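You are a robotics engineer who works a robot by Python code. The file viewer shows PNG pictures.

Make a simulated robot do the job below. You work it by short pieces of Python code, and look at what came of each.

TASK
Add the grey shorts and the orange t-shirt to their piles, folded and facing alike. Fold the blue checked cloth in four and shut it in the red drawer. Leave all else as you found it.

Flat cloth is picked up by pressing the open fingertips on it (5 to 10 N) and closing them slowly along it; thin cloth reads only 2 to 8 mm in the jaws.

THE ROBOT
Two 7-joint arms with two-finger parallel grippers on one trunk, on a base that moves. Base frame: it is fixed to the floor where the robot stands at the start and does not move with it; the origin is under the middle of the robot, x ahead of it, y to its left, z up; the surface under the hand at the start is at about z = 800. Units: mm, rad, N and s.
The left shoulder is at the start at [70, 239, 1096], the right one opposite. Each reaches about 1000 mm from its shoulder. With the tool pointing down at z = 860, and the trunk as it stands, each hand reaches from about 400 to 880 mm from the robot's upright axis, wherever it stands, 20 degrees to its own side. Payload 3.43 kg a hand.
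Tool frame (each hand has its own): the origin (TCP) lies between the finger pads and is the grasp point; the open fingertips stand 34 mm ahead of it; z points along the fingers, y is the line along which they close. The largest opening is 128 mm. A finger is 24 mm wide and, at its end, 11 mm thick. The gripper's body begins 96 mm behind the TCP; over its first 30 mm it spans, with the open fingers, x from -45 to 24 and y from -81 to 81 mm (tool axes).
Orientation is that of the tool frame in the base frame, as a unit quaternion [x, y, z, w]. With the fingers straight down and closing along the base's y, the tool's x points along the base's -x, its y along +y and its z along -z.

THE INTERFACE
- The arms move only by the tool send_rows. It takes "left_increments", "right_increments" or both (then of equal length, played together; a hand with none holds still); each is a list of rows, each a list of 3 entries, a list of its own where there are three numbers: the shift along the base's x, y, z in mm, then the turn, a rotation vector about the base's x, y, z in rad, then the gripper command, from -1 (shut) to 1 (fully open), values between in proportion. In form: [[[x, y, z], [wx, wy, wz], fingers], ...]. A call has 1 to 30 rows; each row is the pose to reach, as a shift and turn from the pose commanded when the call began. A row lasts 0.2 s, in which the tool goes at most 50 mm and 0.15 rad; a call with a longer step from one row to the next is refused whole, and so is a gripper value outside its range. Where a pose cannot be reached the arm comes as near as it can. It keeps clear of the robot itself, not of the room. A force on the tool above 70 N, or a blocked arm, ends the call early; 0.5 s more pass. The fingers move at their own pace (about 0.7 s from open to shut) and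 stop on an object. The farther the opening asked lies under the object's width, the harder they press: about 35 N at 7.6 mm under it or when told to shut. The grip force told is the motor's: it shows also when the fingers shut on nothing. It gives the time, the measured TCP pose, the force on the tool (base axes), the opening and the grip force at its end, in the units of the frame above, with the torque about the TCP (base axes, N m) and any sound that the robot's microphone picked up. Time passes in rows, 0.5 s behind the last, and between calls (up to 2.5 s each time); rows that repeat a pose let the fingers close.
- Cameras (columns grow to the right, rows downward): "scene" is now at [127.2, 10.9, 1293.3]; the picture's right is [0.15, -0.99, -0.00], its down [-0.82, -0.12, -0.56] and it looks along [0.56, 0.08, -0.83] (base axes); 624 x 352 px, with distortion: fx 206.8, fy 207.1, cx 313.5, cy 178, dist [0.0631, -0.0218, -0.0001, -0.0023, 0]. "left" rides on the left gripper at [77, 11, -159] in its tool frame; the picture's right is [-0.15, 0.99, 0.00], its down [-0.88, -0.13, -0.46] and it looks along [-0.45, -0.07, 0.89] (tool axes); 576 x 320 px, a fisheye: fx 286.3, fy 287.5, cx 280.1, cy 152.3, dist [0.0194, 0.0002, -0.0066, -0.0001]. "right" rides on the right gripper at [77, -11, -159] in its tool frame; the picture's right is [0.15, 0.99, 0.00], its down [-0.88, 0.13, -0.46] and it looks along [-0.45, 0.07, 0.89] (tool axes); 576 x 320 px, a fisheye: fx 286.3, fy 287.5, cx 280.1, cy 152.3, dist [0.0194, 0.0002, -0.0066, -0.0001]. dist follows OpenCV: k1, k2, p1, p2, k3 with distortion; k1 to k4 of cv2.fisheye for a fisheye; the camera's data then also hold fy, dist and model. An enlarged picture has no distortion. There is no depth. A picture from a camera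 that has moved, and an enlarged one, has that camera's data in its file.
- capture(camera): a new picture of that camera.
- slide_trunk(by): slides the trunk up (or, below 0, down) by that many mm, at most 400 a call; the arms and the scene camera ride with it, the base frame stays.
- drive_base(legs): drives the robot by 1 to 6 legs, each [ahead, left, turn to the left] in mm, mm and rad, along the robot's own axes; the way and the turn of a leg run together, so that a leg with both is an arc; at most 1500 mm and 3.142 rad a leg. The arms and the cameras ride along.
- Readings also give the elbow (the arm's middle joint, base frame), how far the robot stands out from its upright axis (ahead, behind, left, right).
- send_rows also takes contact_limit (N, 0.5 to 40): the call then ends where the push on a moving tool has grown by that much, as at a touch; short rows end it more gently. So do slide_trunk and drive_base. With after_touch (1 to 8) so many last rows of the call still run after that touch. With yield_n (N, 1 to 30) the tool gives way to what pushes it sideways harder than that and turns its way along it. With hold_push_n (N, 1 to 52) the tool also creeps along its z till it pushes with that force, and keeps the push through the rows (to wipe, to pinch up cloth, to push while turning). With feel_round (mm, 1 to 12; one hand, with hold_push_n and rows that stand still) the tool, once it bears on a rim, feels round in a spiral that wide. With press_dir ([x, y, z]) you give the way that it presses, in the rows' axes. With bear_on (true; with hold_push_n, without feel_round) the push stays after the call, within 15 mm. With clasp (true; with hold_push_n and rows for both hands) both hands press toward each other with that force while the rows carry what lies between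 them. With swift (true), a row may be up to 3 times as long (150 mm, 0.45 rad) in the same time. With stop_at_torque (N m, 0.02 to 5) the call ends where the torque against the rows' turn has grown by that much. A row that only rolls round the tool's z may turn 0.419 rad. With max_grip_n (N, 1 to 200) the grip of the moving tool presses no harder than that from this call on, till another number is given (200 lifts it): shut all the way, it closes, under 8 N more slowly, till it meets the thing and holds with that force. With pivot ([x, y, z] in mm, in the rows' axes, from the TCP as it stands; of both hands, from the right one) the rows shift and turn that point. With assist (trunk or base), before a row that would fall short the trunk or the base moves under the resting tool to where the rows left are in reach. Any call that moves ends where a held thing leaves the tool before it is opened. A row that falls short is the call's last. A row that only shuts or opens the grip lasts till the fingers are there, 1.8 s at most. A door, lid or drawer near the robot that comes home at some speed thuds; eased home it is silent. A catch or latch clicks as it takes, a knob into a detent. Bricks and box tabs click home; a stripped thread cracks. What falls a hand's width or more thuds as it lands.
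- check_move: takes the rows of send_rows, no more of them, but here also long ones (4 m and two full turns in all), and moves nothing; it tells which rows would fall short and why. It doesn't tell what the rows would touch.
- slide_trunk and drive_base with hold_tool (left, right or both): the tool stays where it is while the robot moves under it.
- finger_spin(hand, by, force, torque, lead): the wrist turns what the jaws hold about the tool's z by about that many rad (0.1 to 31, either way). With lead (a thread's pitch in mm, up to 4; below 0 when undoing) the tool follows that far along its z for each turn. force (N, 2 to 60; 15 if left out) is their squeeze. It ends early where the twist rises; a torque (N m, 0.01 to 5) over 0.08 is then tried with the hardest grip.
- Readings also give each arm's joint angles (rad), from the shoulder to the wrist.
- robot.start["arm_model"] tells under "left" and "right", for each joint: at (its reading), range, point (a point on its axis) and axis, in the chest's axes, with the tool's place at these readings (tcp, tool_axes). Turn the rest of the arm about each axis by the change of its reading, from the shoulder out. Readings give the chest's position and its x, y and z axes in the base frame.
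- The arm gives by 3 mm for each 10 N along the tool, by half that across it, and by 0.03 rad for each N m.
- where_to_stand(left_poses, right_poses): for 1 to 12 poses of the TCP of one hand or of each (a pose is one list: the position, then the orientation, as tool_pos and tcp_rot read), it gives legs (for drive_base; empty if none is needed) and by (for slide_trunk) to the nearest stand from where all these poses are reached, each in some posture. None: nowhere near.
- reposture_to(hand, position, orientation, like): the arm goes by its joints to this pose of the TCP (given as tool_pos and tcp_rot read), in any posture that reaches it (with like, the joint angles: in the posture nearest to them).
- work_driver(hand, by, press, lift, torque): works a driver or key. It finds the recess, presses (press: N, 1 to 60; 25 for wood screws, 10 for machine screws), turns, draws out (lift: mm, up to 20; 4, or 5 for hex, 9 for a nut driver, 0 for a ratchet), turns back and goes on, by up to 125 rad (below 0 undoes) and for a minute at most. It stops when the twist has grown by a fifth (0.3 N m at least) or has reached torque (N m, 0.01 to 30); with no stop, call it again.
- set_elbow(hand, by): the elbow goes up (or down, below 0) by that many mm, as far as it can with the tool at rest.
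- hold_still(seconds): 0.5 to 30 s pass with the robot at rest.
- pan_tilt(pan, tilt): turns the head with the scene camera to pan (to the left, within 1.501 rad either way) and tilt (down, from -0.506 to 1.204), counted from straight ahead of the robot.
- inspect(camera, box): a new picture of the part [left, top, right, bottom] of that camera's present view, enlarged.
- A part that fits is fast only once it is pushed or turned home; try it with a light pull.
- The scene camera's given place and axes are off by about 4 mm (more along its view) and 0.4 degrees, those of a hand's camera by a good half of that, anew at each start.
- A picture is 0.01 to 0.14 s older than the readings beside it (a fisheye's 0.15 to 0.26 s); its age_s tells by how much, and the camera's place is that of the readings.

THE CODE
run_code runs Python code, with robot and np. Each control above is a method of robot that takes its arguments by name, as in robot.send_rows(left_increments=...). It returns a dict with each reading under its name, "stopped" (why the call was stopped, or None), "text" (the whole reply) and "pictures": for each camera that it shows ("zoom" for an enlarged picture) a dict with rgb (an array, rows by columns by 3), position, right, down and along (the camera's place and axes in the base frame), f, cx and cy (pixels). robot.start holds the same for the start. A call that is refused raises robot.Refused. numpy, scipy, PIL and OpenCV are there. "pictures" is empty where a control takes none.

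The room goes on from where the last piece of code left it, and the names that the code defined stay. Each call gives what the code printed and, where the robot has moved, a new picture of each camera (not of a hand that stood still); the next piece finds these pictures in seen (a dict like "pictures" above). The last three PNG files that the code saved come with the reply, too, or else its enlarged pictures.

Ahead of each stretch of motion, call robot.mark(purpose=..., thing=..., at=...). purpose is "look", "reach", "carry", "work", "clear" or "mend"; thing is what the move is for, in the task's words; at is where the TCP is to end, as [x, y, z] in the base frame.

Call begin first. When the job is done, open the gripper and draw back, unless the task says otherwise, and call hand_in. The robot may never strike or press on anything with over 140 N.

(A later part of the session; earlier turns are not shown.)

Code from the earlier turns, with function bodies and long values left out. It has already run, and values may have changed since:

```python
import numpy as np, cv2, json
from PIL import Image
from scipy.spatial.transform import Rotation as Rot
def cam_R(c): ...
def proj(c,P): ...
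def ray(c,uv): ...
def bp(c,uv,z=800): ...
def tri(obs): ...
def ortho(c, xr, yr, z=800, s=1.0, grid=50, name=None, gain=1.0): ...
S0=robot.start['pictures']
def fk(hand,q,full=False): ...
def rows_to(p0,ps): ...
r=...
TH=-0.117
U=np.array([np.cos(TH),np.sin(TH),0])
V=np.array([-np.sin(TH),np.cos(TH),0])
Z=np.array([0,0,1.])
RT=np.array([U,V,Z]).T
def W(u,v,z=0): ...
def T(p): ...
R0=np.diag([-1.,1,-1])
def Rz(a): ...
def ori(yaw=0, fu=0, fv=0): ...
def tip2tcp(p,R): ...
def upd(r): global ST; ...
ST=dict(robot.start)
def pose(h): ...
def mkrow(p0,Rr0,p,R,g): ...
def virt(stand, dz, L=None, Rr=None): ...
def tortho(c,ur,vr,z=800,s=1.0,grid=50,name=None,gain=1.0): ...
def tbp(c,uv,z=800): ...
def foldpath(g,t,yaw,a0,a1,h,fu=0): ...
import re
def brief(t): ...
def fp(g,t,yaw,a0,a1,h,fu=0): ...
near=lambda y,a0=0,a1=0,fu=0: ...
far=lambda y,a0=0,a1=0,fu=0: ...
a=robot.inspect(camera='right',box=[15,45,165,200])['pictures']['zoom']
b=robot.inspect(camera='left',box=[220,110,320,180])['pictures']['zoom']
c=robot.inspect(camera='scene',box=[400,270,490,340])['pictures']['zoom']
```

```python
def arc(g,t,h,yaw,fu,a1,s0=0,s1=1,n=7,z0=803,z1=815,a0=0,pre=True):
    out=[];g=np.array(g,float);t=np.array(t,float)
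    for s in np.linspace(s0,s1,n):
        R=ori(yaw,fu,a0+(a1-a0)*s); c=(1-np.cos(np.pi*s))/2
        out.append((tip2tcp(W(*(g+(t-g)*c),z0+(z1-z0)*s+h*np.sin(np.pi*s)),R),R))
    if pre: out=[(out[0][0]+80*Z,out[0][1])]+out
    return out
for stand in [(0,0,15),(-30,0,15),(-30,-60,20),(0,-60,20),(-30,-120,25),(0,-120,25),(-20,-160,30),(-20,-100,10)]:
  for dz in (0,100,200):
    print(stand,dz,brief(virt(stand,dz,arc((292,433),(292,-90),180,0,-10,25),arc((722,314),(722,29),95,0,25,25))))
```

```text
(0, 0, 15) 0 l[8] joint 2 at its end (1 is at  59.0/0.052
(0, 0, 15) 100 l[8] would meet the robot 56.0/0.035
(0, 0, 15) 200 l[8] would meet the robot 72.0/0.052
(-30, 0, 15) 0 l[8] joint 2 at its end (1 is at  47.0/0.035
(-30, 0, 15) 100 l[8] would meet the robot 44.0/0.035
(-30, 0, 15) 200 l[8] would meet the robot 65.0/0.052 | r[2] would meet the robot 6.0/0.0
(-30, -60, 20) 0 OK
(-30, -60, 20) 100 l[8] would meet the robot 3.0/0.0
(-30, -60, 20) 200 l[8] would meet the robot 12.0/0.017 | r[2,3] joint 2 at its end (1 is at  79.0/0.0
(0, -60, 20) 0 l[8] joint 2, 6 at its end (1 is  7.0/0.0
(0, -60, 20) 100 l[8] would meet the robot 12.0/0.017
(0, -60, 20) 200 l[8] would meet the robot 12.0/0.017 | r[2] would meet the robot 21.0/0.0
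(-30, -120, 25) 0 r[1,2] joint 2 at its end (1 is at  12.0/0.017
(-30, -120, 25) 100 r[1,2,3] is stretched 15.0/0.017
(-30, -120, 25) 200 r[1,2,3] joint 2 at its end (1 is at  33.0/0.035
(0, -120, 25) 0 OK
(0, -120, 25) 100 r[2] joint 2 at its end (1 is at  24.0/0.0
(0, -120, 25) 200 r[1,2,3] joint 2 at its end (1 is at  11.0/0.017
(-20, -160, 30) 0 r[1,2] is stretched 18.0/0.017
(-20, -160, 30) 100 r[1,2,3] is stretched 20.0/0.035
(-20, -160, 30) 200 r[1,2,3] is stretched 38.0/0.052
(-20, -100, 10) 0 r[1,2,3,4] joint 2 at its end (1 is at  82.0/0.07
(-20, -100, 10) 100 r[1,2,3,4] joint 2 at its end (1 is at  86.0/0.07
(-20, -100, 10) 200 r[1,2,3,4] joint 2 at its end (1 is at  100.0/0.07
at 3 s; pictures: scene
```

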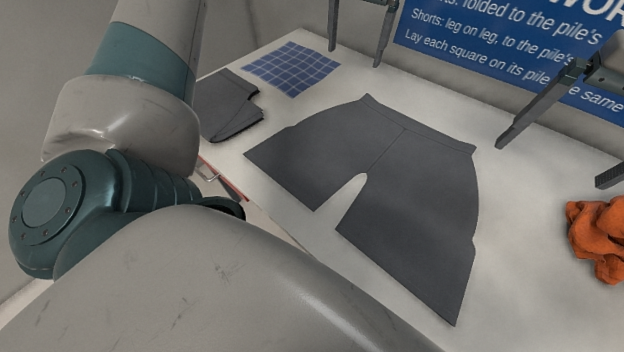

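```python
for stand in [(-30,-60,20),(-45,-60,20),(-30,-80,20),(-30,-45,20),(-15,-80,22),(-30,-80,23),(-45,-80,23)]:
  for dz in (0,40):
    print(stand,dz,[brief(virt(stand,dz,arc((292,433),(292,-90),180,0,fl,25),arc((722,314),(722,29),95,0,fr,25))) for fl,fr in[(-10,25),(0,30)]])
```

```text
(-30, -60, 20) 0 ['OK', 'l[8] joint 2, 6 at its end (1 is  13.0/0.017']
(-30, -60, 20) 40 ['OK', 'l[8] joint 2, 6 at its end (1 is  11.0/0.017']
(-45, -60, 20) 0 ['OK', 'l[8] joint 2, 6 at its end (1 is  11.0/0.017']
(-45, -60, 20) 40 ['OK', 'l[8] would meet the robot 5.0/0.0']
(-30, -80, 20) 0 ['OK', 'OK']
(-30, -80, 20) 40 ['r[2] joint 2 at its end (1 is at  20.0/0.0', 'OK']
(-30, -45, 20) 0 ['l[8] joint 2, 6 at its end (1 is  25.0/0.017', 'l[8] joint 2 at its end (1 is at  46.0/0.035']
(-30, -45, 20) 40 ['l[8] joint 2, 6 at its end (1 is  23.0/0.017', 'l[8] joint 2, 6 at its end (1 is  41.0/0.035']
(-15, -80, 22) 0 ['OK', 'l[8] joint 2, 6 at its end (1 is  11.0/0.017']
(-15, -80, 22) 40 ['OK', 'l[8] would meet the robot 8.0/0.0']
(-30, -80, 23) 0 ['OK', 'l[8] joint 2, 6 at its end (1 is  13.0/0.017']
(-30, -80, 23) 40 ['OK', 'l[8] joint 2, 6 at its end (1 is  8.0/0.0']
(-45, -80, 23) 0 ['OK', 'l[8] would meet the robot 47.0/0.035']
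(-45, -80, 23) 40 ['OK', 'l[8] would meet the robot 3.0/0.0']
at 3 s; pictures: scene
```

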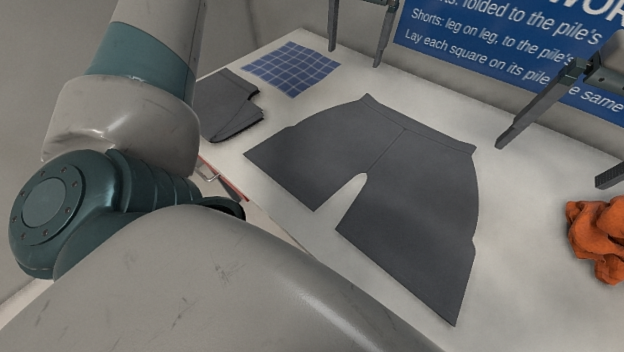

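```python
from scipy.interpolate import PchipInterpolator, CubicSpline
def stand_now():
    x,y,h=ST['robot x, y, heading']; t=T([x,y,0]); return (t[0],t[1],round(np.degrees(h-TH),2))
def leg_to(frm,to):
    p0=W(frm[0],frm[1]);p1=W(to[0],to[1]);h0=TH+np.radians(frm[2]);th=np.radians(to[2]-frm[2])
    d=(Rz(-h0)@(p1-p0))[:2]
    if abs(th)>1e-4:
        Vm=np.array([[np.sin(th),-(1-np.cos(th))],[1-np.cos(th),np.sin(th)]])/th; d=np.linalg.solve(Vm,d)
    return [float(d[0]),float(d[1]),float(th)]
def tip(h):
    p,R=pose(h); return T(p+34*R[:,2])
def status(r=None):
    if r is not None and r.get('stopped'): print('STOPPED:',r['stopped'])
    if r is not None:
        for l in r['text'].split('\n'):
            if not re.match(r'(time|left_|right_|trunk tr|robot x|stands|chest|head|at \d)',l): print('  >',l)
    for h in('left','right'):
        print(h[0],'tip',tip(h),'w',ST[h+'_grip_width'],'gf',ST[h+'_finger_force'],'F',ST[h+'_contact_force'],'q',np.round(ST[h+'_joint angles'],2).tolist())
    print('stand',stand_now(),'chest z',ST['chest position'][2],'t',ST['time'])
def drive(*stands,**kw):
    legs=[];cur=stand_now()
    for s in stands: legs.append(leg_to(cur,s));cur=s
    r=upd(robot.drive_base(legs=legs,**kw)); return r
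def gw(w): return float(np.clip(2*w/128-1,-1,1))
GR={'left':128.,'right':128.}
def wp(u,v,z,R,w=None): return (tip2tcp(W(u,v,z),R),R,w)
def plan(L=None,Rr=None,step=40,rstep=0.11,ease=True,nmin=2,hold=0):
    # waypoints (tcp,R,width); equal count for both hands. returns absolute samples
    H={h:ps for h,ps in(('left',L),('right',Rr)) if ps is not None}
    D={}
    for h,ps in H.items():
        p0,Q0=pose(h); P=[p0];Q=[Q0];G=[GR[h]]
        for p,R,w in ps:
            P.append(np.array(p,float));Q.append(R);G.append(G[-1] if w is None else w)
        D[h]=(np.array(P),Q,np.array(G,float))
    n=len(next(iter(H.values())))
    seg=np.zeros(n)
    for h,(P,Q,G) in D.items():
        for i in range(n):
            seg[i]=max(seg[i],np.linalg.norm(P[i+1]-P[i])/step,Rot.from_matrix(Q[i+1]@Q[i].T).magnitude()/rstep,abs(G[i+1]-G[i])/60,1e-2)
    s=np.r_[0,np.cumsum(seg)]
    from scipy.spatial.transform import Slerp
    N=max(nmin,int(np.ceil(s[-1]))+(2 if ease else 0))
    while True:
        v=np.ones(N)
        if ease and N>=4: v[0]=v[-1]=0.35; v[1]=v[-2]=0.75
        ts=np.clip(np.cumsum(v)/v.sum()*s[-1],0,s[-1])
        out={};ok=True
        for h,(P,Q,G) in D.items():
            Pi=PchipInterpolator(s,P)(ts) if n>1 else P[0]+np.outer(ts/s[-1],P[1]-P[0])
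            Qi=Slerp(s,Rot.from_matrix(np.array(Q)))(ts).as_matrix(); Gi=np.interp(ts,s,G)
            PP=np.vstack([P[0],Pi]);QQ=np.concatenate([[Q[0]],Qi])
            if np.linalg.norm(np.diff(PP,axis=0),axis=1).max()>min(48,step*1.25) or max(Rot.from_matrix(QQ[i+1]@QQ[i].T).magnitude() for i in range(N))>0.142: ok=False
            out[h]=[(Pi[i],Qi[i],Gi[i]) for i in range(N)]+[(Pi[-1],Qi[-1],Gi[-1])]*hold
        if ok: return out
        N+=1
def rows_of(S,a=0,b=None):
    kw={}
    for h,ps in S.items():
        p0,Q0=pose(h); kw[h+'_increments']=[mkrow(p0,Q0,p,R,gw(w)) for p,R,w in ps[a:b]]
    return kw
def check(S):
    N=len(next(iter(S.values()))); idx=np.unique(np.linspace(0,N-1,min(N,30)).round().astype(int))
    return brief(robot.check_move(**rows_of({h:[ps[i] for i in idx] for h,ps in S.items()}))['text'])
def play(S,force=False,**opt):
    if not force:
        c=check(S)
        if c!='OK': raise RuntimeError('not in reach: '+c)
    N=len(next(iter(S.values()))); k=int(np.ceil(N/30)); cuts=np.linspace(0,N,k+1).round().astype(int)
    for a,b in zip(cuts[:-1],cuts[1:]):
        r=upd(robot.send_rows(**rows_of(S,a,b),**opt))
        for h in S: GR[h]=S[h][b-1][2]
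        if r['stopped']: break
    return r
def go(L=None,Rr=None,step=40,rstep=0.11,hold=0,force=False,ease=True,nmin=2,**opt):
    return play(plan(L,Rr,step,rstep,ease,nmin,hold),force,**opt)
def mark(purpose,thing,p): robot.mark(purpose=purpose,thing=thing,at=[float(x) for x in p])
def look_at(u,v,z=800):
    x,y,h=ST['robot x, y, heading']; d=W(u,v,z)-np.array([x,y,0]); d=Rz(-h)@d-np.array([70,0,ST['chest position'][2]+210])
    pan=float(np.clip(np.arctan2(d[1],d[0]),-1.5,1.5)); tilt=float(np.clip(np.arctan2(-d[2],np.hypot(d[0],d[1])),-0.5,1.2))
    return upd(robot.pan_tilt(pan=pan,tilt=tilt))
def cap(c): return robot.capture(camera=c)['pictures'][c]
def zoom(c,box): return robot.inspect(camera=c,box=[int(x) for x in box])['pictures']['zoom']
def save(im,name,gain=1.0):
    im=im['rgb'] if isinstance(im,dict) else im
    Image.fromarray(np.clip(im.astype(float)*gain,0,255).astype(np.uint8)).save(name)
RL=ori(0,-10,0); RR=ori(0,25,0)
mark('reach','grey shorts',wp(292,433,803,RL)[0])
r=drive((-30,-72,20)); status(r)
r=look_at(500,156)
c=cap('scene'); tortho(c,(150,850),(-250,550),z=803,s=1.3,name='o1.png',gain=1.3)
```

```text
l tip [496.1 425.8 981.3] w 128.0 gf 0.0 F [0.0, 0.5, 0.0] q [1.88, 0.71, -1.65, 1.48, 1.79, -1.72, 0.78]
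r tip [ 493.1  -46.3 1013.3] w 128.0 gf 0.0 F [0.1, -0.3, -0.4] q [1.95, 0.66, -1.51, 2.01, -1.18, 1.7, -1.76]
stand (np.float64(-27.5), np.float64(-67.4), np.float64(20.51)) chest z 1095.4 t 5.1
at 6 s; pictures: scene, right, left, o1.png
```

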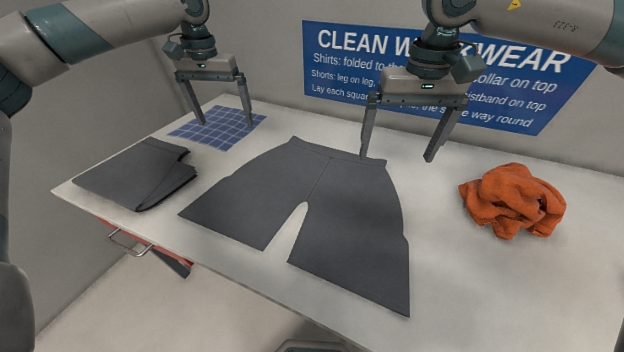

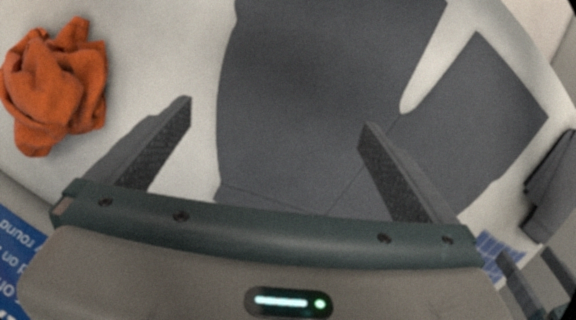

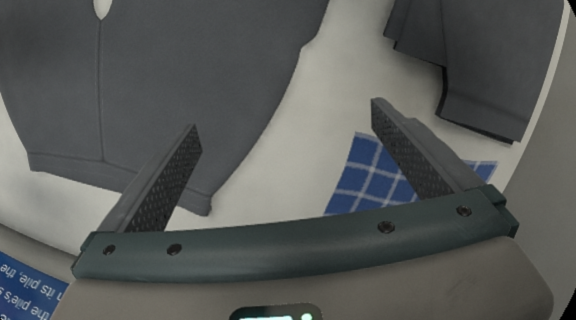

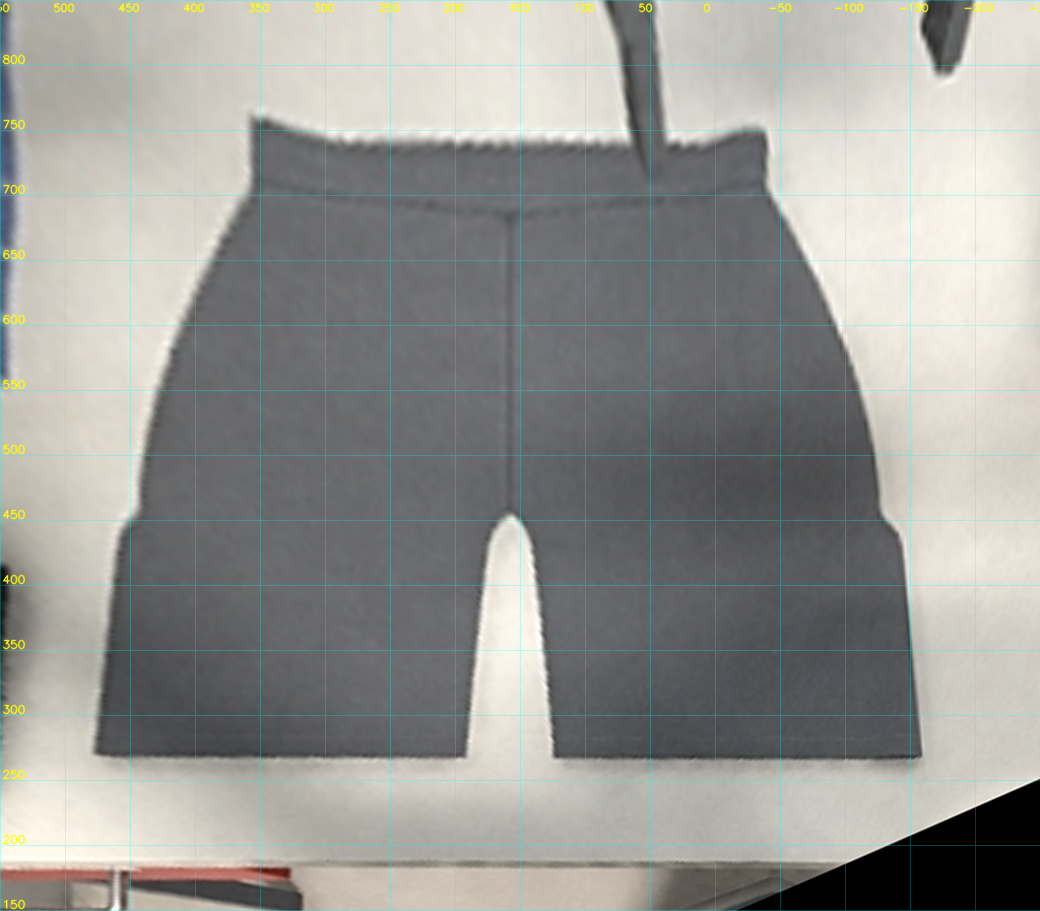

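```python
Zp1=zoom('scene',[50,115,210,225]); tortho(Zp1,(170,600),(500,920),z=827,s=1.8,name='o2.png',gain=1.3)
mark('reach','grey shorts',wp(292,433,803,RL)[0])
r=go([wp(330,433,900,ori(4,-7,0),60),wp(292,434,818,RL,50)],[wp(680,260,920,ori(4,20,0),60),wp(722,315,818,RR,50)])
status(r)
```

```text
> left joints allow a turn about the tool's z of: [3.491, -2.269]
  > right joints allow a turn about the tool's z of: [4.887, -1.047]
l tip [291.3 433.8 819.2] w 49.9 gf 0.0 F [0.0, 0.3, -0.7] q [1.68, 1.08, -1.74, 2.06, 1.68, -1.62, 0.62]
r tip [722.7 316.6 817.6] w 49.9 gf 0.1 F [1.3, -0.9, 0.2] q [1.57, -0.34, -1.8, 0.44, -1.77, 1.3, -1.94]
stand (np.float64(-27.5), np.float64(-67.5), np.float64(20.51)) chest z 1097.1 t 10.8
at 11 s; pictures: scene, right, left, o2.png
```

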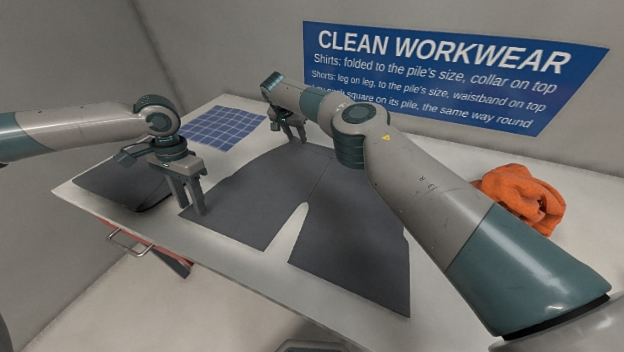

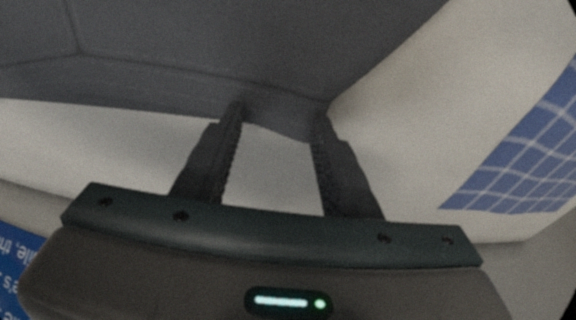

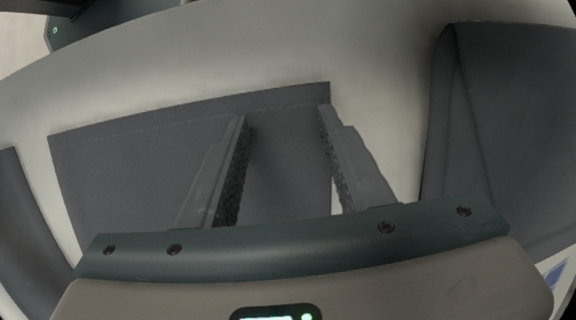

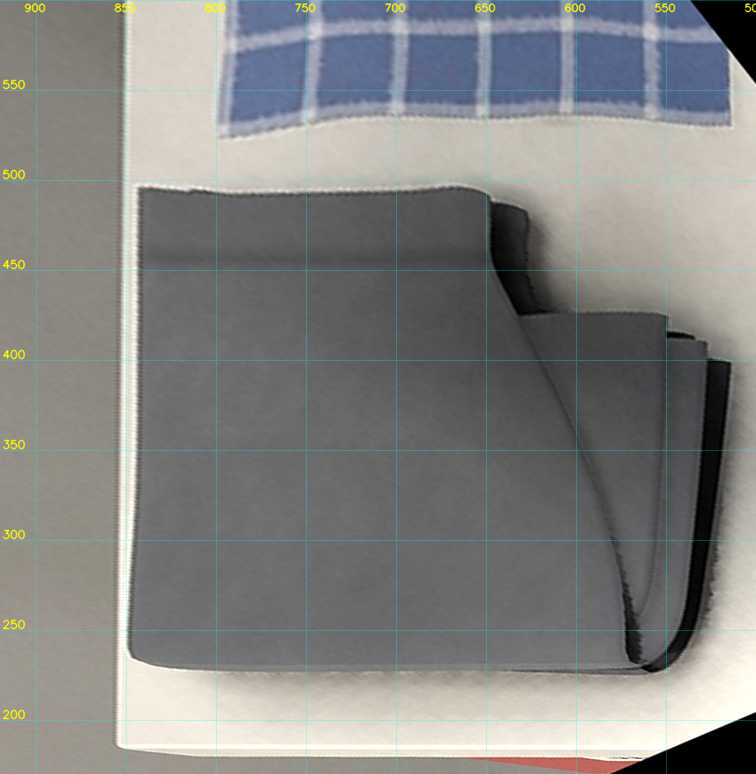

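```python
print('left cam hem corner',tbp(seen['left'],[(330,81),(331,175)],803),' right cam waist',tbp(seen['right'],[(329,104),(311,143)],808))
def rel(h,d,w=None,R=None):
    p,Q=pose(h); return (p+W(*d),Q if R is None else R,GR[h] if w is None else w)
S={'left':[wp(292,434,810,RL,50),wp(292,434,806,RL,50)]+[wp(292,434,805,RL,50)]*6,'right':[wp(722,315,811,RR,50),wp(722,315,808,RR,50)]+[wp(722,315,807,RR,50)]*6}
r=play(S,hold_push_n=7,press_dir=[0,0,-1]); status(r)
```

```text
left cam hem corner [[264.6 476.1 803. ]
 [341.  469.3 803. ]]  right cam waist [[703.1 347.8 808. ]
 [747.8 344.2 808. ]]
  > left joints allow a turn about the tool's z of: [3.491, -2.269]
  > right joints allow a turn about the tool's z of: [4.887, -1.047]
l tip [291.4 433.5 804.1] w 49.9 gf 0.1 F [-0.7, 1.1, 6.8] q [1.65, 1.08, -1.75, 2.05, 1.66, -1.6, 0.61]
r tip [721.8 315.  807.7] w 49.9 gf 0.1 F [2.7, 0.7, 6.6] q [1.56, -0.33, -1.81, 0.46, -1.78, 1.28, -1.92]
stand (np.float64(-27.5), np.float64(-67.5), np.float64(20.51)) chest z 1097.0 t 12.8
at 13 s; pictures: scene, right, left
```

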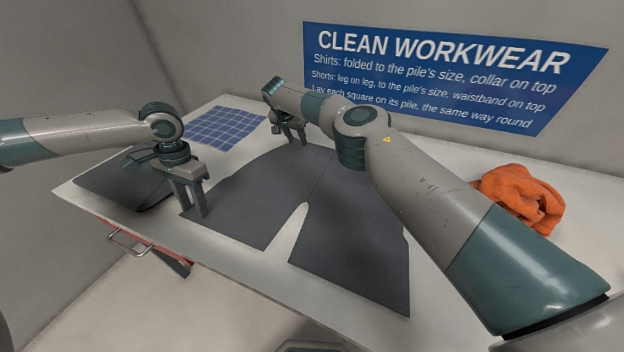

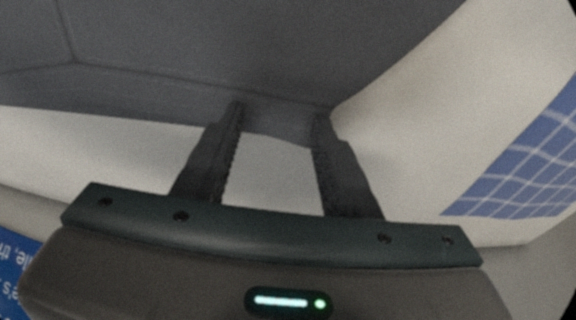

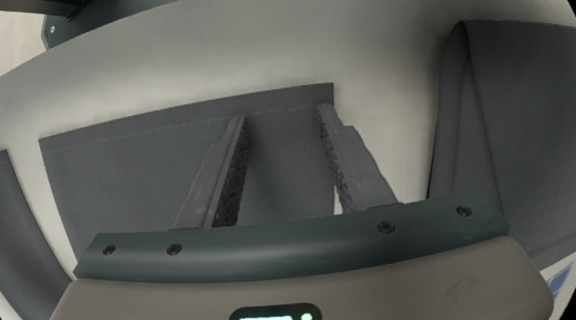

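```python
def pinch(hands,n=8,push=7,keep=None,extra=3,**opt):
    # keep: dict hand -> table-frame unit vector towards the finger that stays
    kw={}
    for h in hands:
        w0=GR[h];rows=[]
        for i in range(1,n+extra+1):
            f=min(1,i/n); d=np.zeros(3)
            if keep and h in keep: d=W(*keep[h])*(w0-5)/2*f
            rows.append([[float(x) for x in d],[0,0,0],gw(w0*(1-f))])
        kw[h+'_increments']=rows; GR[h]=0
    return upd(robot.send_rows(**kw,hold_push_n=push,press_dir=[0,0,-1],**opt))
r=pinch(['left','right'],keep={'left':(0,-1),'right':(0,-1)}); status(r)
a=zoom('left',[220,60,360,180]); b=zoom('right',[210,60,350,180])
save(np.hstack([a['rgb'],b['rgb']]),'z1.png',1.6)
```

```text
> left joints allow a turn about the tool's z of: [3.665, -2.269]
  > right joints allow a turn about the tool's z of: [4.887, -1.047]
l tip [292.4 411.6 804.2] w 9.0 gf 33.6 F [0.8, 1.8, 7.0] q [1.65, 1.05, -1.74, 2.09, 1.65, -1.59, 0.68]
r tip [720.3 292.9 808.8] w 7.4 gf 9.0 F [1.4, 1.4, 7.2] q [1.6, -0.2, -1.82, 0.71, -1.79, 1.29, -1.8]
stand (np.float64(-27.5), np.float64(-67.5), np.float64(20.51)) chest z 1097.1 t 15.1
at 15 s; pictures: scene, right, left, z1.png
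```

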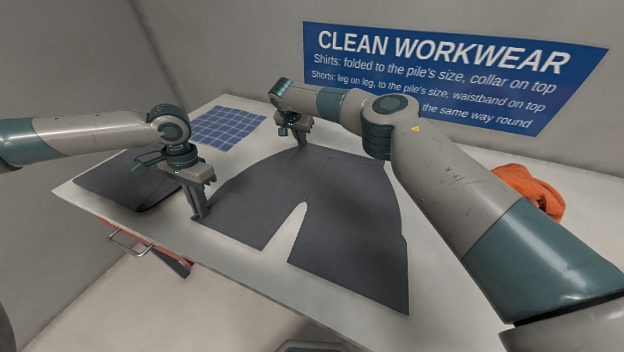

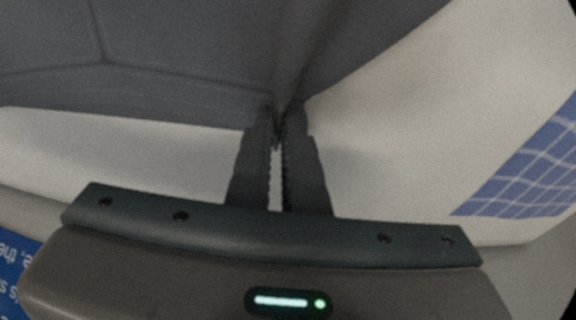

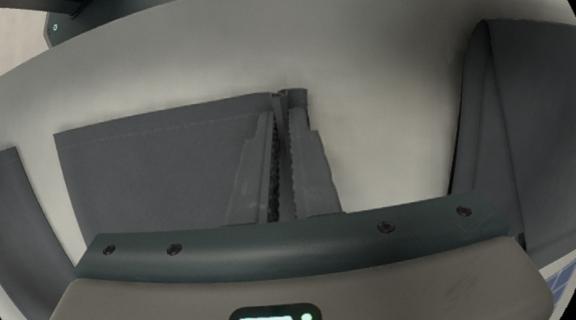

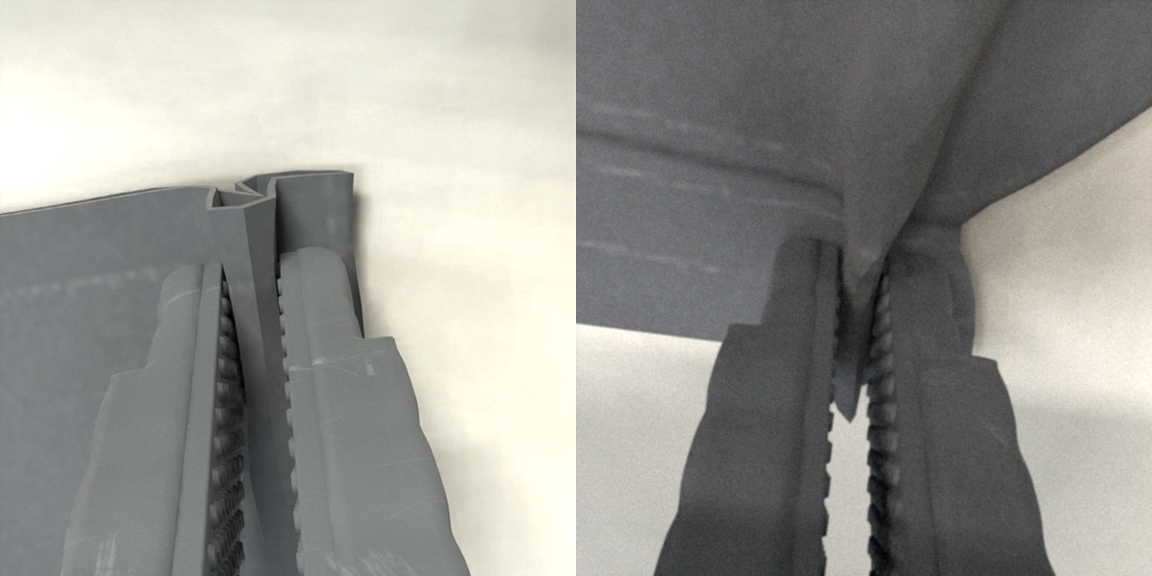

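```python
def addw(ps,w): return [(p,R,w) for p,R in ps]
La=addw(arc((292,411),(292,-90),175,0,-10,25,s0=0.08,s1=0.9,n=9,z0=806,z1=818,pre=False),0)
Ra=addw(arc((720,293),(720,29),90,0,25,25,s0=0.08,s1=0.9,n=9,z0=810,z1=820,pre=False),0)
mark('work','grey shorts',La[-1][0])
r=go(La,Ra,step=32); status(r)
```

```text
> left joints allow a turn about the tool's z of: [4.887, -0.524]
  > right joints allow a turn about the tool's z of: [5.411, -1.571]
l tip [291.7 -78.  868.4] w 6.2 gf 25.0 F [1.4, 0.1, -1.3] q [1.93, -0.36, -1.74, 1.83, 2.07, -1.57, 1.72]
r tip [720.1  33.  844.1] w 6.5 gf 4.9 F [0.8, -1.0, 0.5] q [1.65, 0.71, -1.74, 1.81, -1.98, 1.02, -1.55]
stand (np.float64(-27.5), np.float64(-67.5), np.float64(20.51)) chest z 1095.7 t 21.0
at 21 s; pictures: scene, right, left
```

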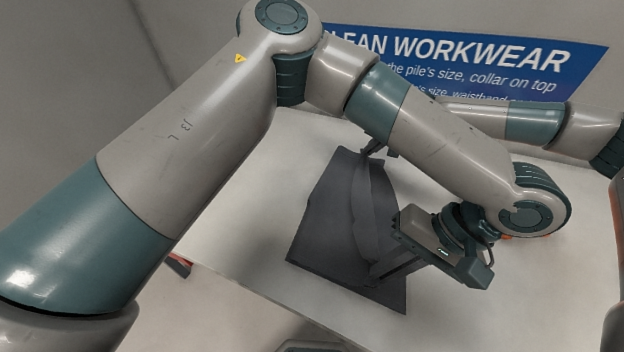

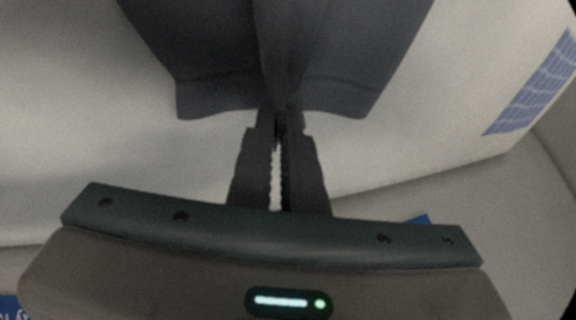

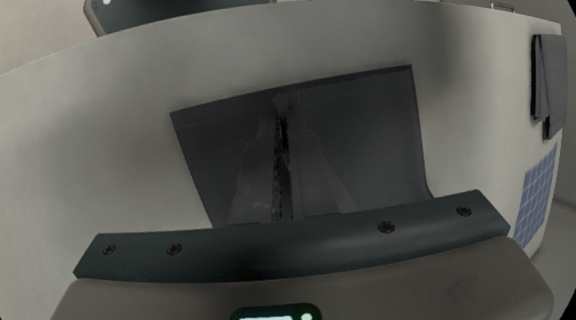

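```python
a=zoom('scene',[260,130,460,330]); save(a,'z1.png',1.5)
im1=tortho(seen['right'],(450,800),(-200,250),z=806,s=1.3,gain=1.9)
im2=tortho(seen['left'],(200,550),(-200,250),z=806,s=1.3,gain=2.2)
save(np.hstack([im1,im2]),'o1.png')
tortho(seen['scene'],(200,800),(-250,300),z=806,s=1.3,gain=1.6,name='o2.png')
```

```text
at 21 s; pictures: z1.png, o1.png, o2.png
```

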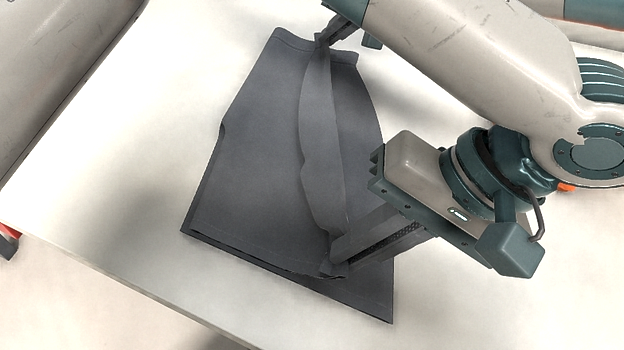

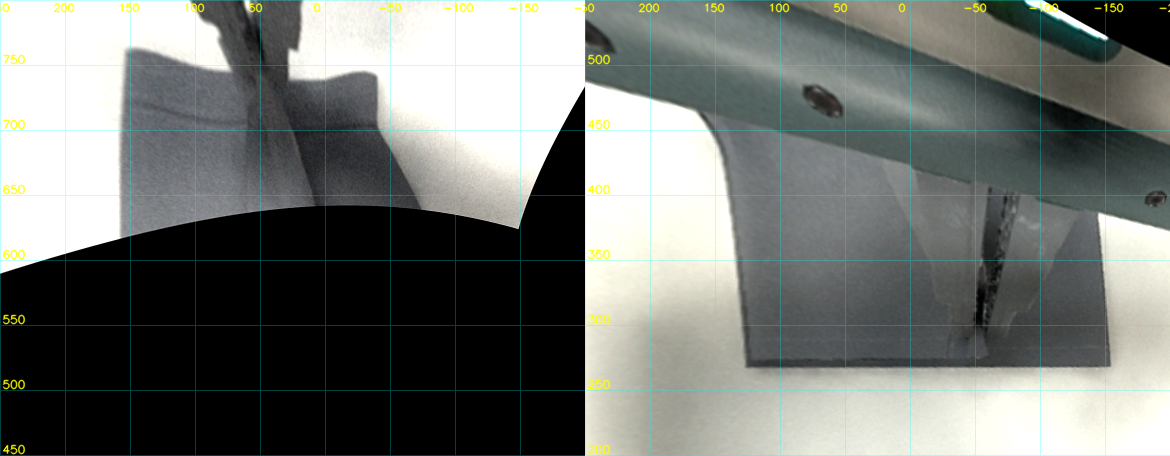

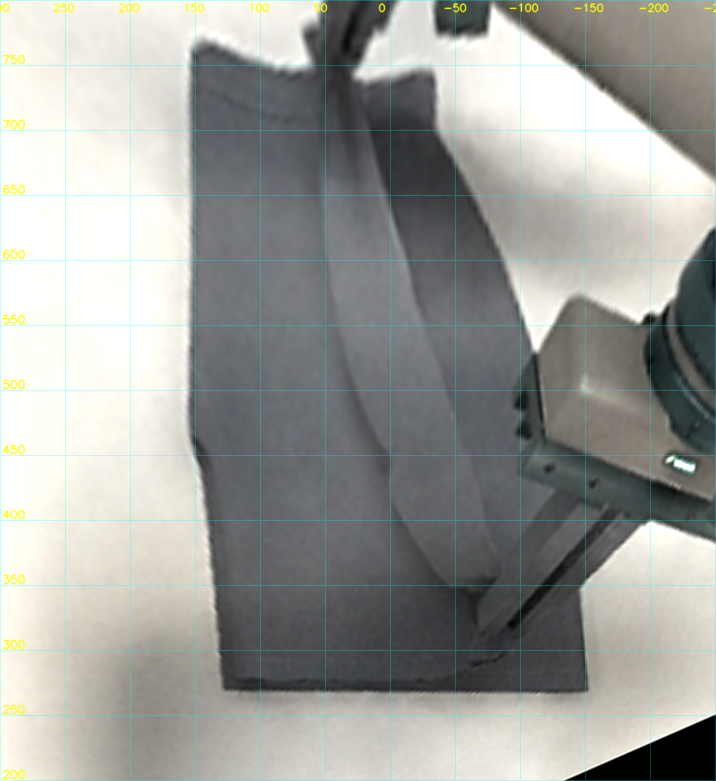

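```python
r=go([wp(291,-91,835,ori(0,-10,18),0),wp(291,-95,818,ori(0,-10,10),0)],[wp(720,28,830,ori(0,25,18),0),wp(720,25,822,ori(0,25,10),0)],step=20); status(r)
mark('clear','grey shorts',wp(291,-185,870,ori(0,-10,0))[0])
r=go([wp(291,-100,816,ori(0,-10,3),22),wp(291,-170,814,ori(0,-10,0),22),wp(291,-185,870,ori(0,-10,0),22)],
     [wp(720,20,821,ori(0,25,3),22),wp(720,-50,819,ori(0,25,0),22),wp(720,-65,875,ori(0,25,0),22)],step=16); status(r)
c=cap('scene'); tortho(c,(200,800),(-250,300),z=806,s=1.3,gain=1.6,name='o2.png')
```

```text
> left joints allow a turn about the tool's z of: [4.712, -1.396]
  > right joints allow a turn about the tool's z of: [5.236, -1.571]
l tip [290.7 -95.3 817.8] w 6.5 gf 25.9 F [0.9, 0.5, -0.3] q [1.82, -0.27, -1.78, 1.93, 1.92, -1.36, 1.74]
r tip [719.6  24.5 822.5] w 6.5 gf 5.6 F [-0.1, -0.7, 0.3] q [1.69, 0.6, -1.82, 1.75, -1.97, 1.18, -1.52]
stand (np.float64(-27.5), np.float64(-67.5), np.float64(20.51)) chest z 1095.3 t 22.7
  > left joints allow a turn about the tool's z of: [4.712, -1.396]
  > right joints allow a turn about the tool's z of: [4.887, -1.396]
l tip [ 290.9 -185.2  869.7] w 22.0 gf 0.2 F [0.5, 0.1, -1.2] q [1.84, -0.34, -1.63, 1.82, 1.96, -1.33, 1.73]
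r tip [720.4 -64.6 874.2] w 21.4 gf 0.0 F [1.5, -0.9, -0.3] q [1.81, 0.7, -1.84, 1.82, -1.87, 1.38, -1.62]
stand (np.float64(-27.5), np.float64(-67.5), np.float64(20.51)) chest z 1094.4 t 25.8
at 26 s; pictures: scene, right, left, o2.png
```

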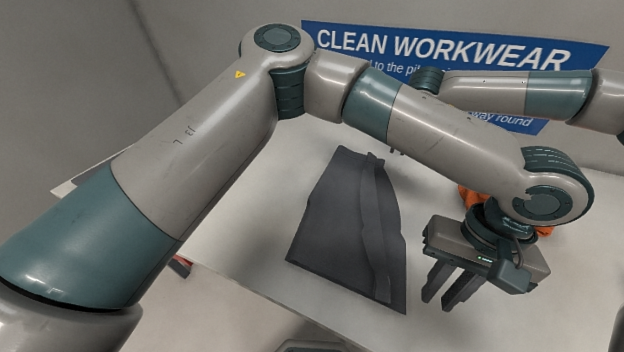

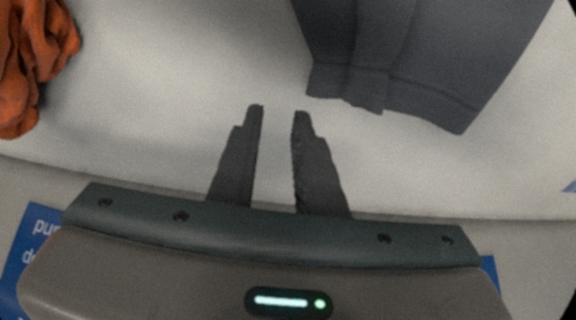

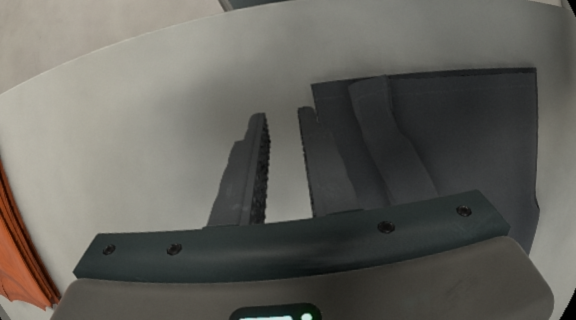

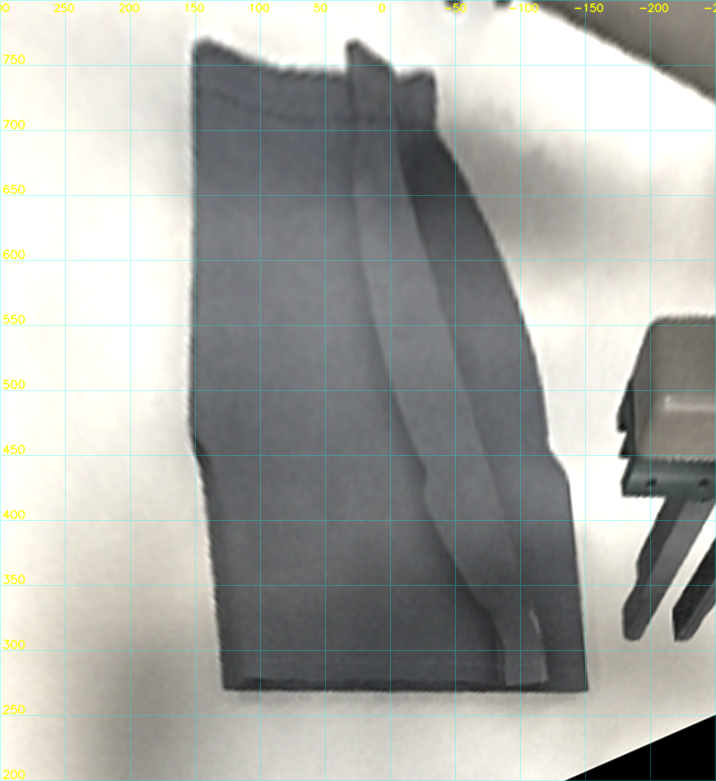

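```python
a=zoom('scene',[330,230,420,320]); b=zoom('scene',[330,135,420,235])
save(np.vstack([b['rgb'],a['rgb']]),'z1.png',1.6)
c=zoom('left',[300,55,450,205]); d=zoom('right',[290,10,420,140])
save(np.hstack([c['rgb']*1.2,d['rgb']]),'z2.png',1.8)
Za,Zb,Zc,Zd=a,b,c,d
```

```text
at 26 s; pictures: z1.png, z2.png
```

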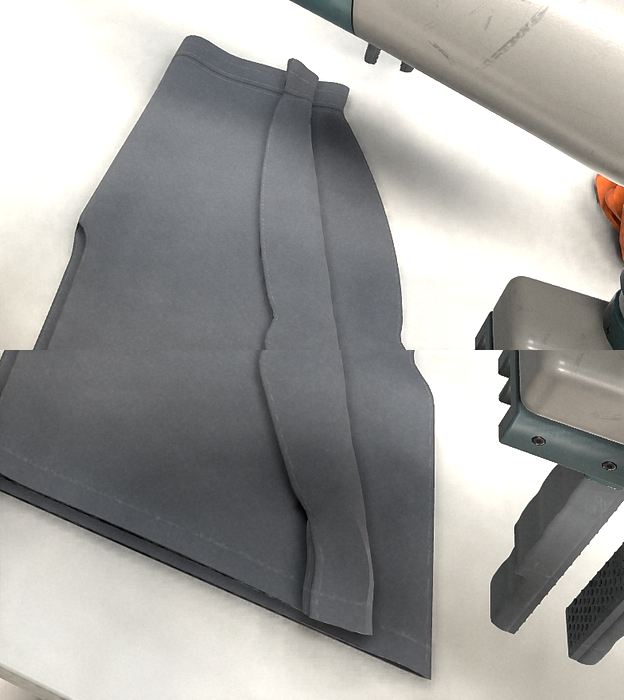

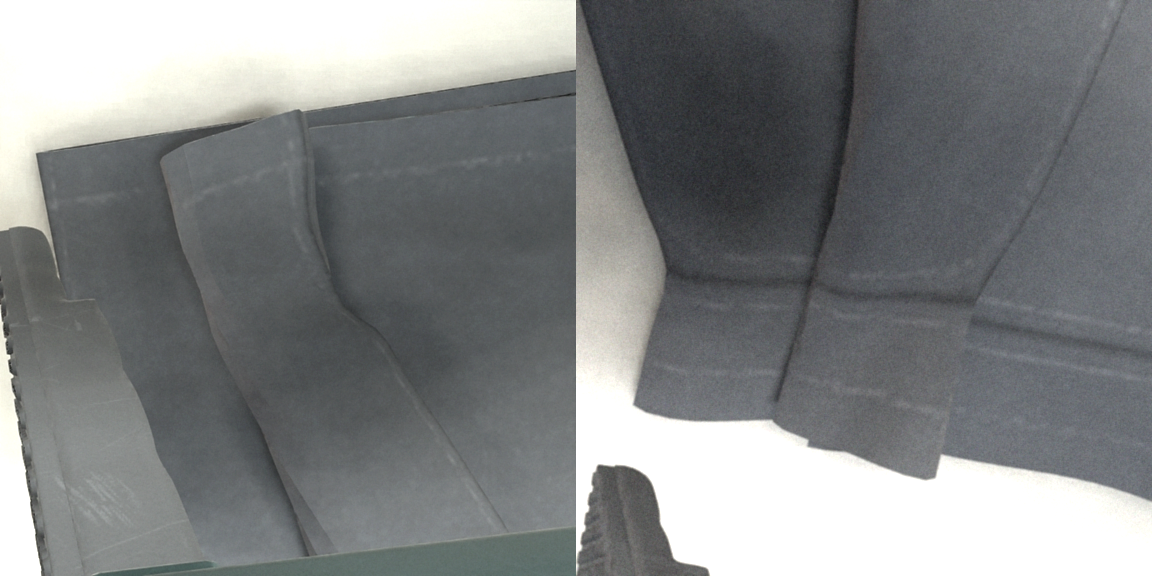

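```python
RLp=ori(-90); RRw=ori(-71)
S=plan([wp(350,20,900,ori(-40,-5),40),wp(470,130,870,ori(-85),50),wp(478,131,822,RLp,50)],
       [wp(680,-90,900,ori(-15,18),30),wp(490,-40,880,ori(-65,3),60),wp(470,-29,826,RRw,60)])
print(check(S))
mark('mend','grey shorts',wp(470,-29,810,RRw)[0])
r=play(S); status(r)
S={'left':[wp(478,131,812,RLp,50),wp(478,131,807,RLp,50)]+[wp(478,131,805,RLp,50)]*5}
r=play(S,hold_push_n=8,bear_on=True); status(r)
```

```text
OK
  > left joints allow a turn about the tool's z of: [2.443, -3.491]
  > right joints allow a turn about the tool's z of: [2.967, -2.967]
l tip [477.1 132.1 822.5] w 48.4 gf 0.0 F [0.5, 0.1, 0.2] q [1.62, 0.34, -1.62, 1.83, 1.61, -1.52, -0.42]
r tip [469.9 -28.7 827. ] w 58.6 gf 0.1 F [0.9, -0.3, 0.5] q [1.76, 0.62, -1.78, 2.17, -1.5, 1.41, -0.02]
stand (np.float64(-27.5), np.float64(-67.5), np.float64(20.51)) chest z 1089.8 t 30.1
  > left joints allow a turn about the tool's z of: [2.443, -3.316]
l tip [478.8 131.2 805.6] w 48.4 gf 0.0 F [-0.9, 2.4, 9.0] q [1.6, 0.33, -1.64, 1.83, 1.57, -1.51, -0.42]
r tip [469.8 -28.8 826.8] w 58.6 gf 0.1 F [0.2, -0.7, 0.0] q [1.76, 0.62, -1.78, 2.17, -1.5, 1.41, -0.03]
stand (np.float64(-27.5), np.float64(-67.5), np.float64(20.51)) chest z 1089.7 t 31.6
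at 32 s; pictures: scene, right, left
```

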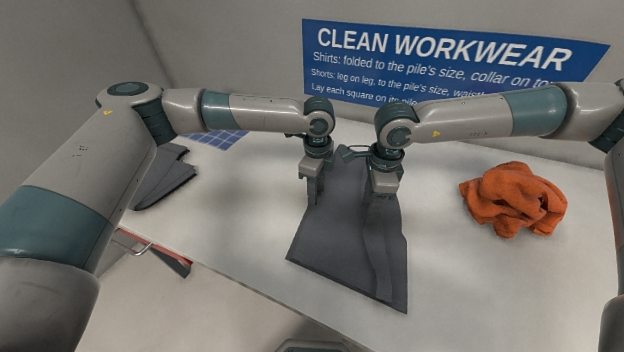

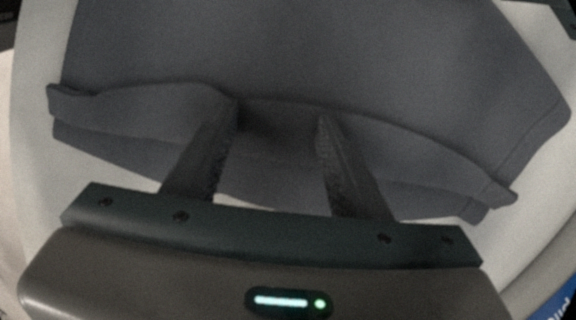

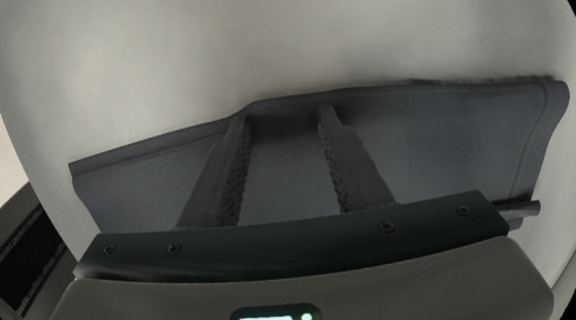

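```python
rows=[wp(470,-29,815,RRw,60),wp(470,-29,810,RRw,60),wp(470,-29,809,RRw,60),wp(470,-29,809,RRw,60)]
for f in np.linspace(0,1,13)[1:]: rows.append(wp(470+28*f,-29-112*f,809-2.5*f,RRw,60))
r=play({'right':rows},hold_push_n=3); status(r)
c=cap('scene'); tortho(c,(200,800),(-250,300),z=806,s=1.3,gain=1.6,name='o2.png')
```

```text
> right joints allow a turn about the tool's z of: [3.142, -2.618]
l tip [479.3 130.7 805.7] w 48.4 gf 0.2 F [-0.7, 1.6, 7.4] q [1.6, 0.33, -1.64, 1.83, 1.57, -1.51, -0.43]
r tip [ 497.2 -141.6  802. ] w 58.6 gf 0.0 F [-0.3, 0.4, -0.4] q [1.72, 0.92, -1.81, 2.25, -1.58, 1.42, -0.22]
stand (np.float64(-27.5), np.float64(-67.5), np.float64(20.51)) chest z 1089.8 t 35.4
at 35 s; pictures: scene, right, o2.png
```

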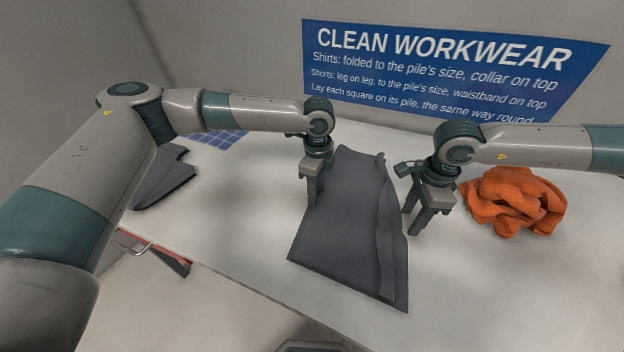

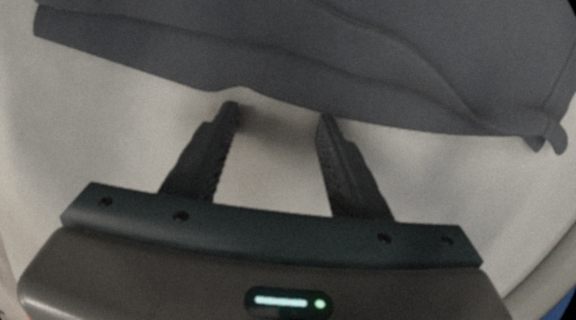

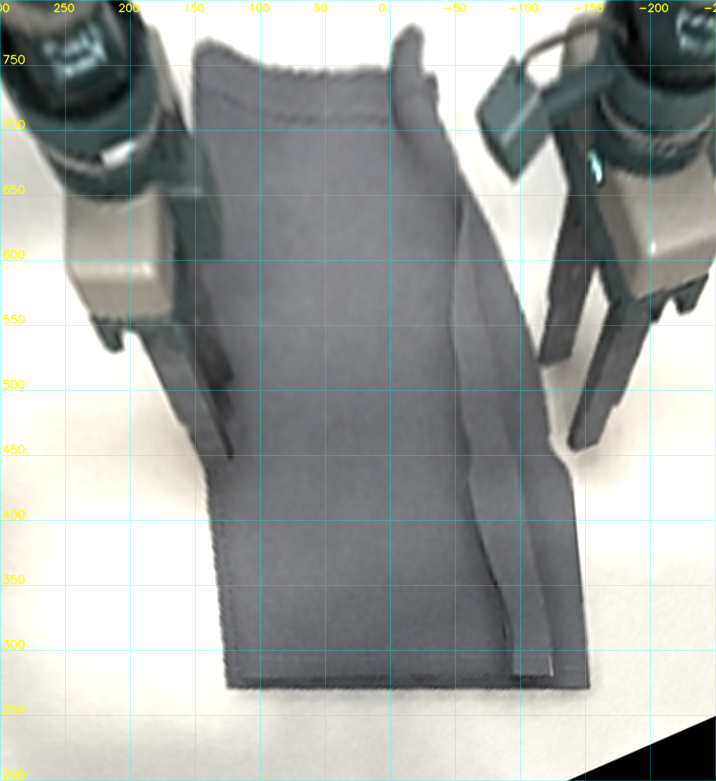

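```python
a=zoom('scene',[340,135,430,320]); 
c=cap('scene')
im=tortho(a,(250,790),(-190,30),z=810,s=1.8,gain=1.6,name='o2.png')
b=zoom('right',[20,0,300,130]); d=zoom('right',[300,0,576,170])
save(np.hstack([b['rgb'],d['rgb']]),'z2.png',1.7)
```

```text
at 35 s; pictures: o2.png, z2.png
```

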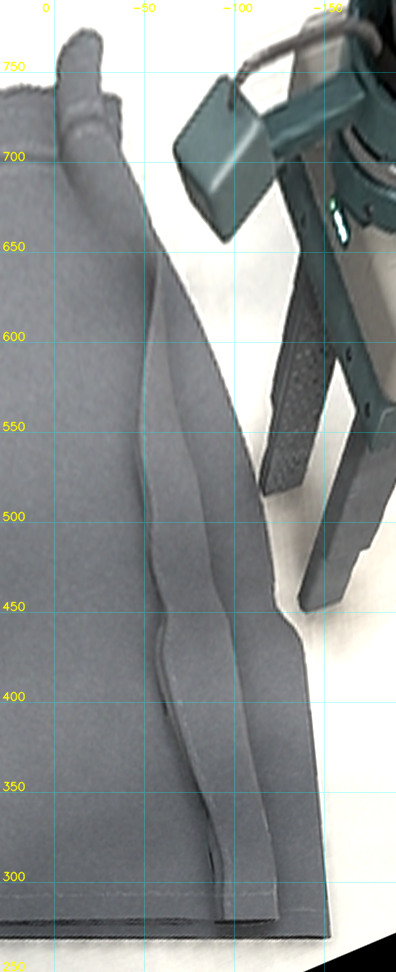

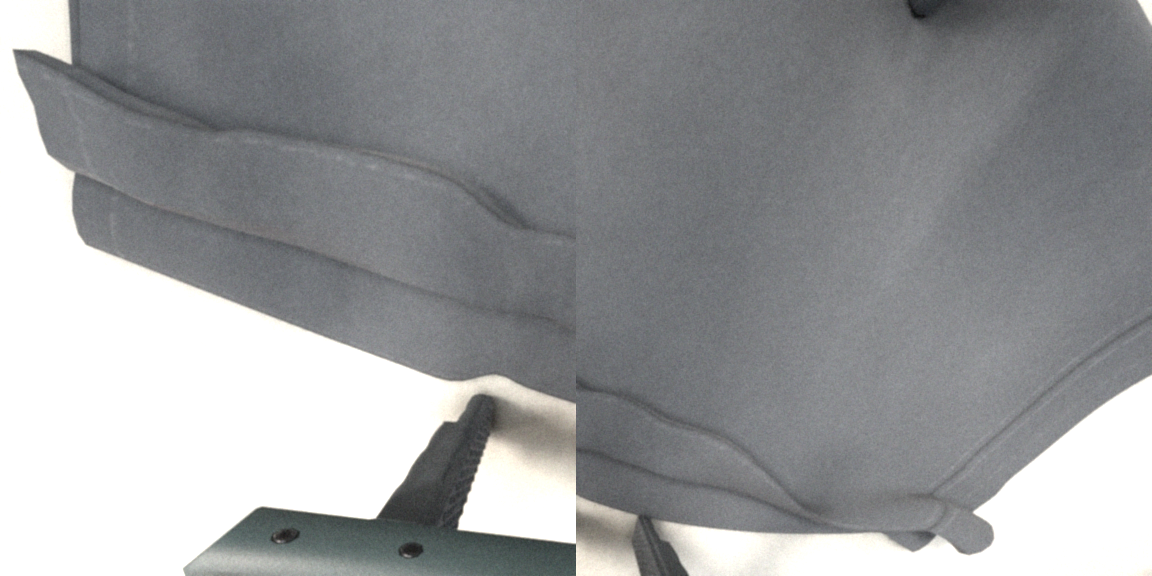

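```python
Rw2=ori(-83)
r=go(None,[wp(485,-120,840,ori(-75),80),wp(460,-45,842,Rw2,120),wp(452,-34,815,Rw2,120)],step=30)
rows=[wp(452,-34,809,Rw2,120),wp(452,-34,806.5,Rw2,120),wp(452,-34,806,Rw2,120)]
for f in np.linspace(0,1,13)[1:]: rows.append(wp(452+6*f,-34-122*f,806,Rw2,120))
r=play({'right':rows},hold_push_n=2.5); status(r)
a=zoom('scene',[340,135,430,320]); im=tortho(a,(250,790),(-190,30),z=810,s=1.8,gain=1.6,name='o2.png')
```

```text
> right joints allow a turn about the tool's z of: [2.793, -2.967]
l tip [478.8 130.5 805.8] w 48.4 gf 0.0 F [-0.7, 1.2, 7.3] q [1.6, 0.33, -1.64, 1.83, 1.57, -1.51, -0.43]
r tip [ 457.7 -155.8  804.1] w 120.6 gf 0.1 F [0.2, -0.1, 0.0] q [1.7, 0.96, -1.79, 2.39, -1.6, 1.44, 0.08]
stand (np.float64(-27.5), np.float64(-67.5), np.float64(20.51)) chest z 1090.1 t 41.2
at 41 s; pictures: scene, right, o2.png
```

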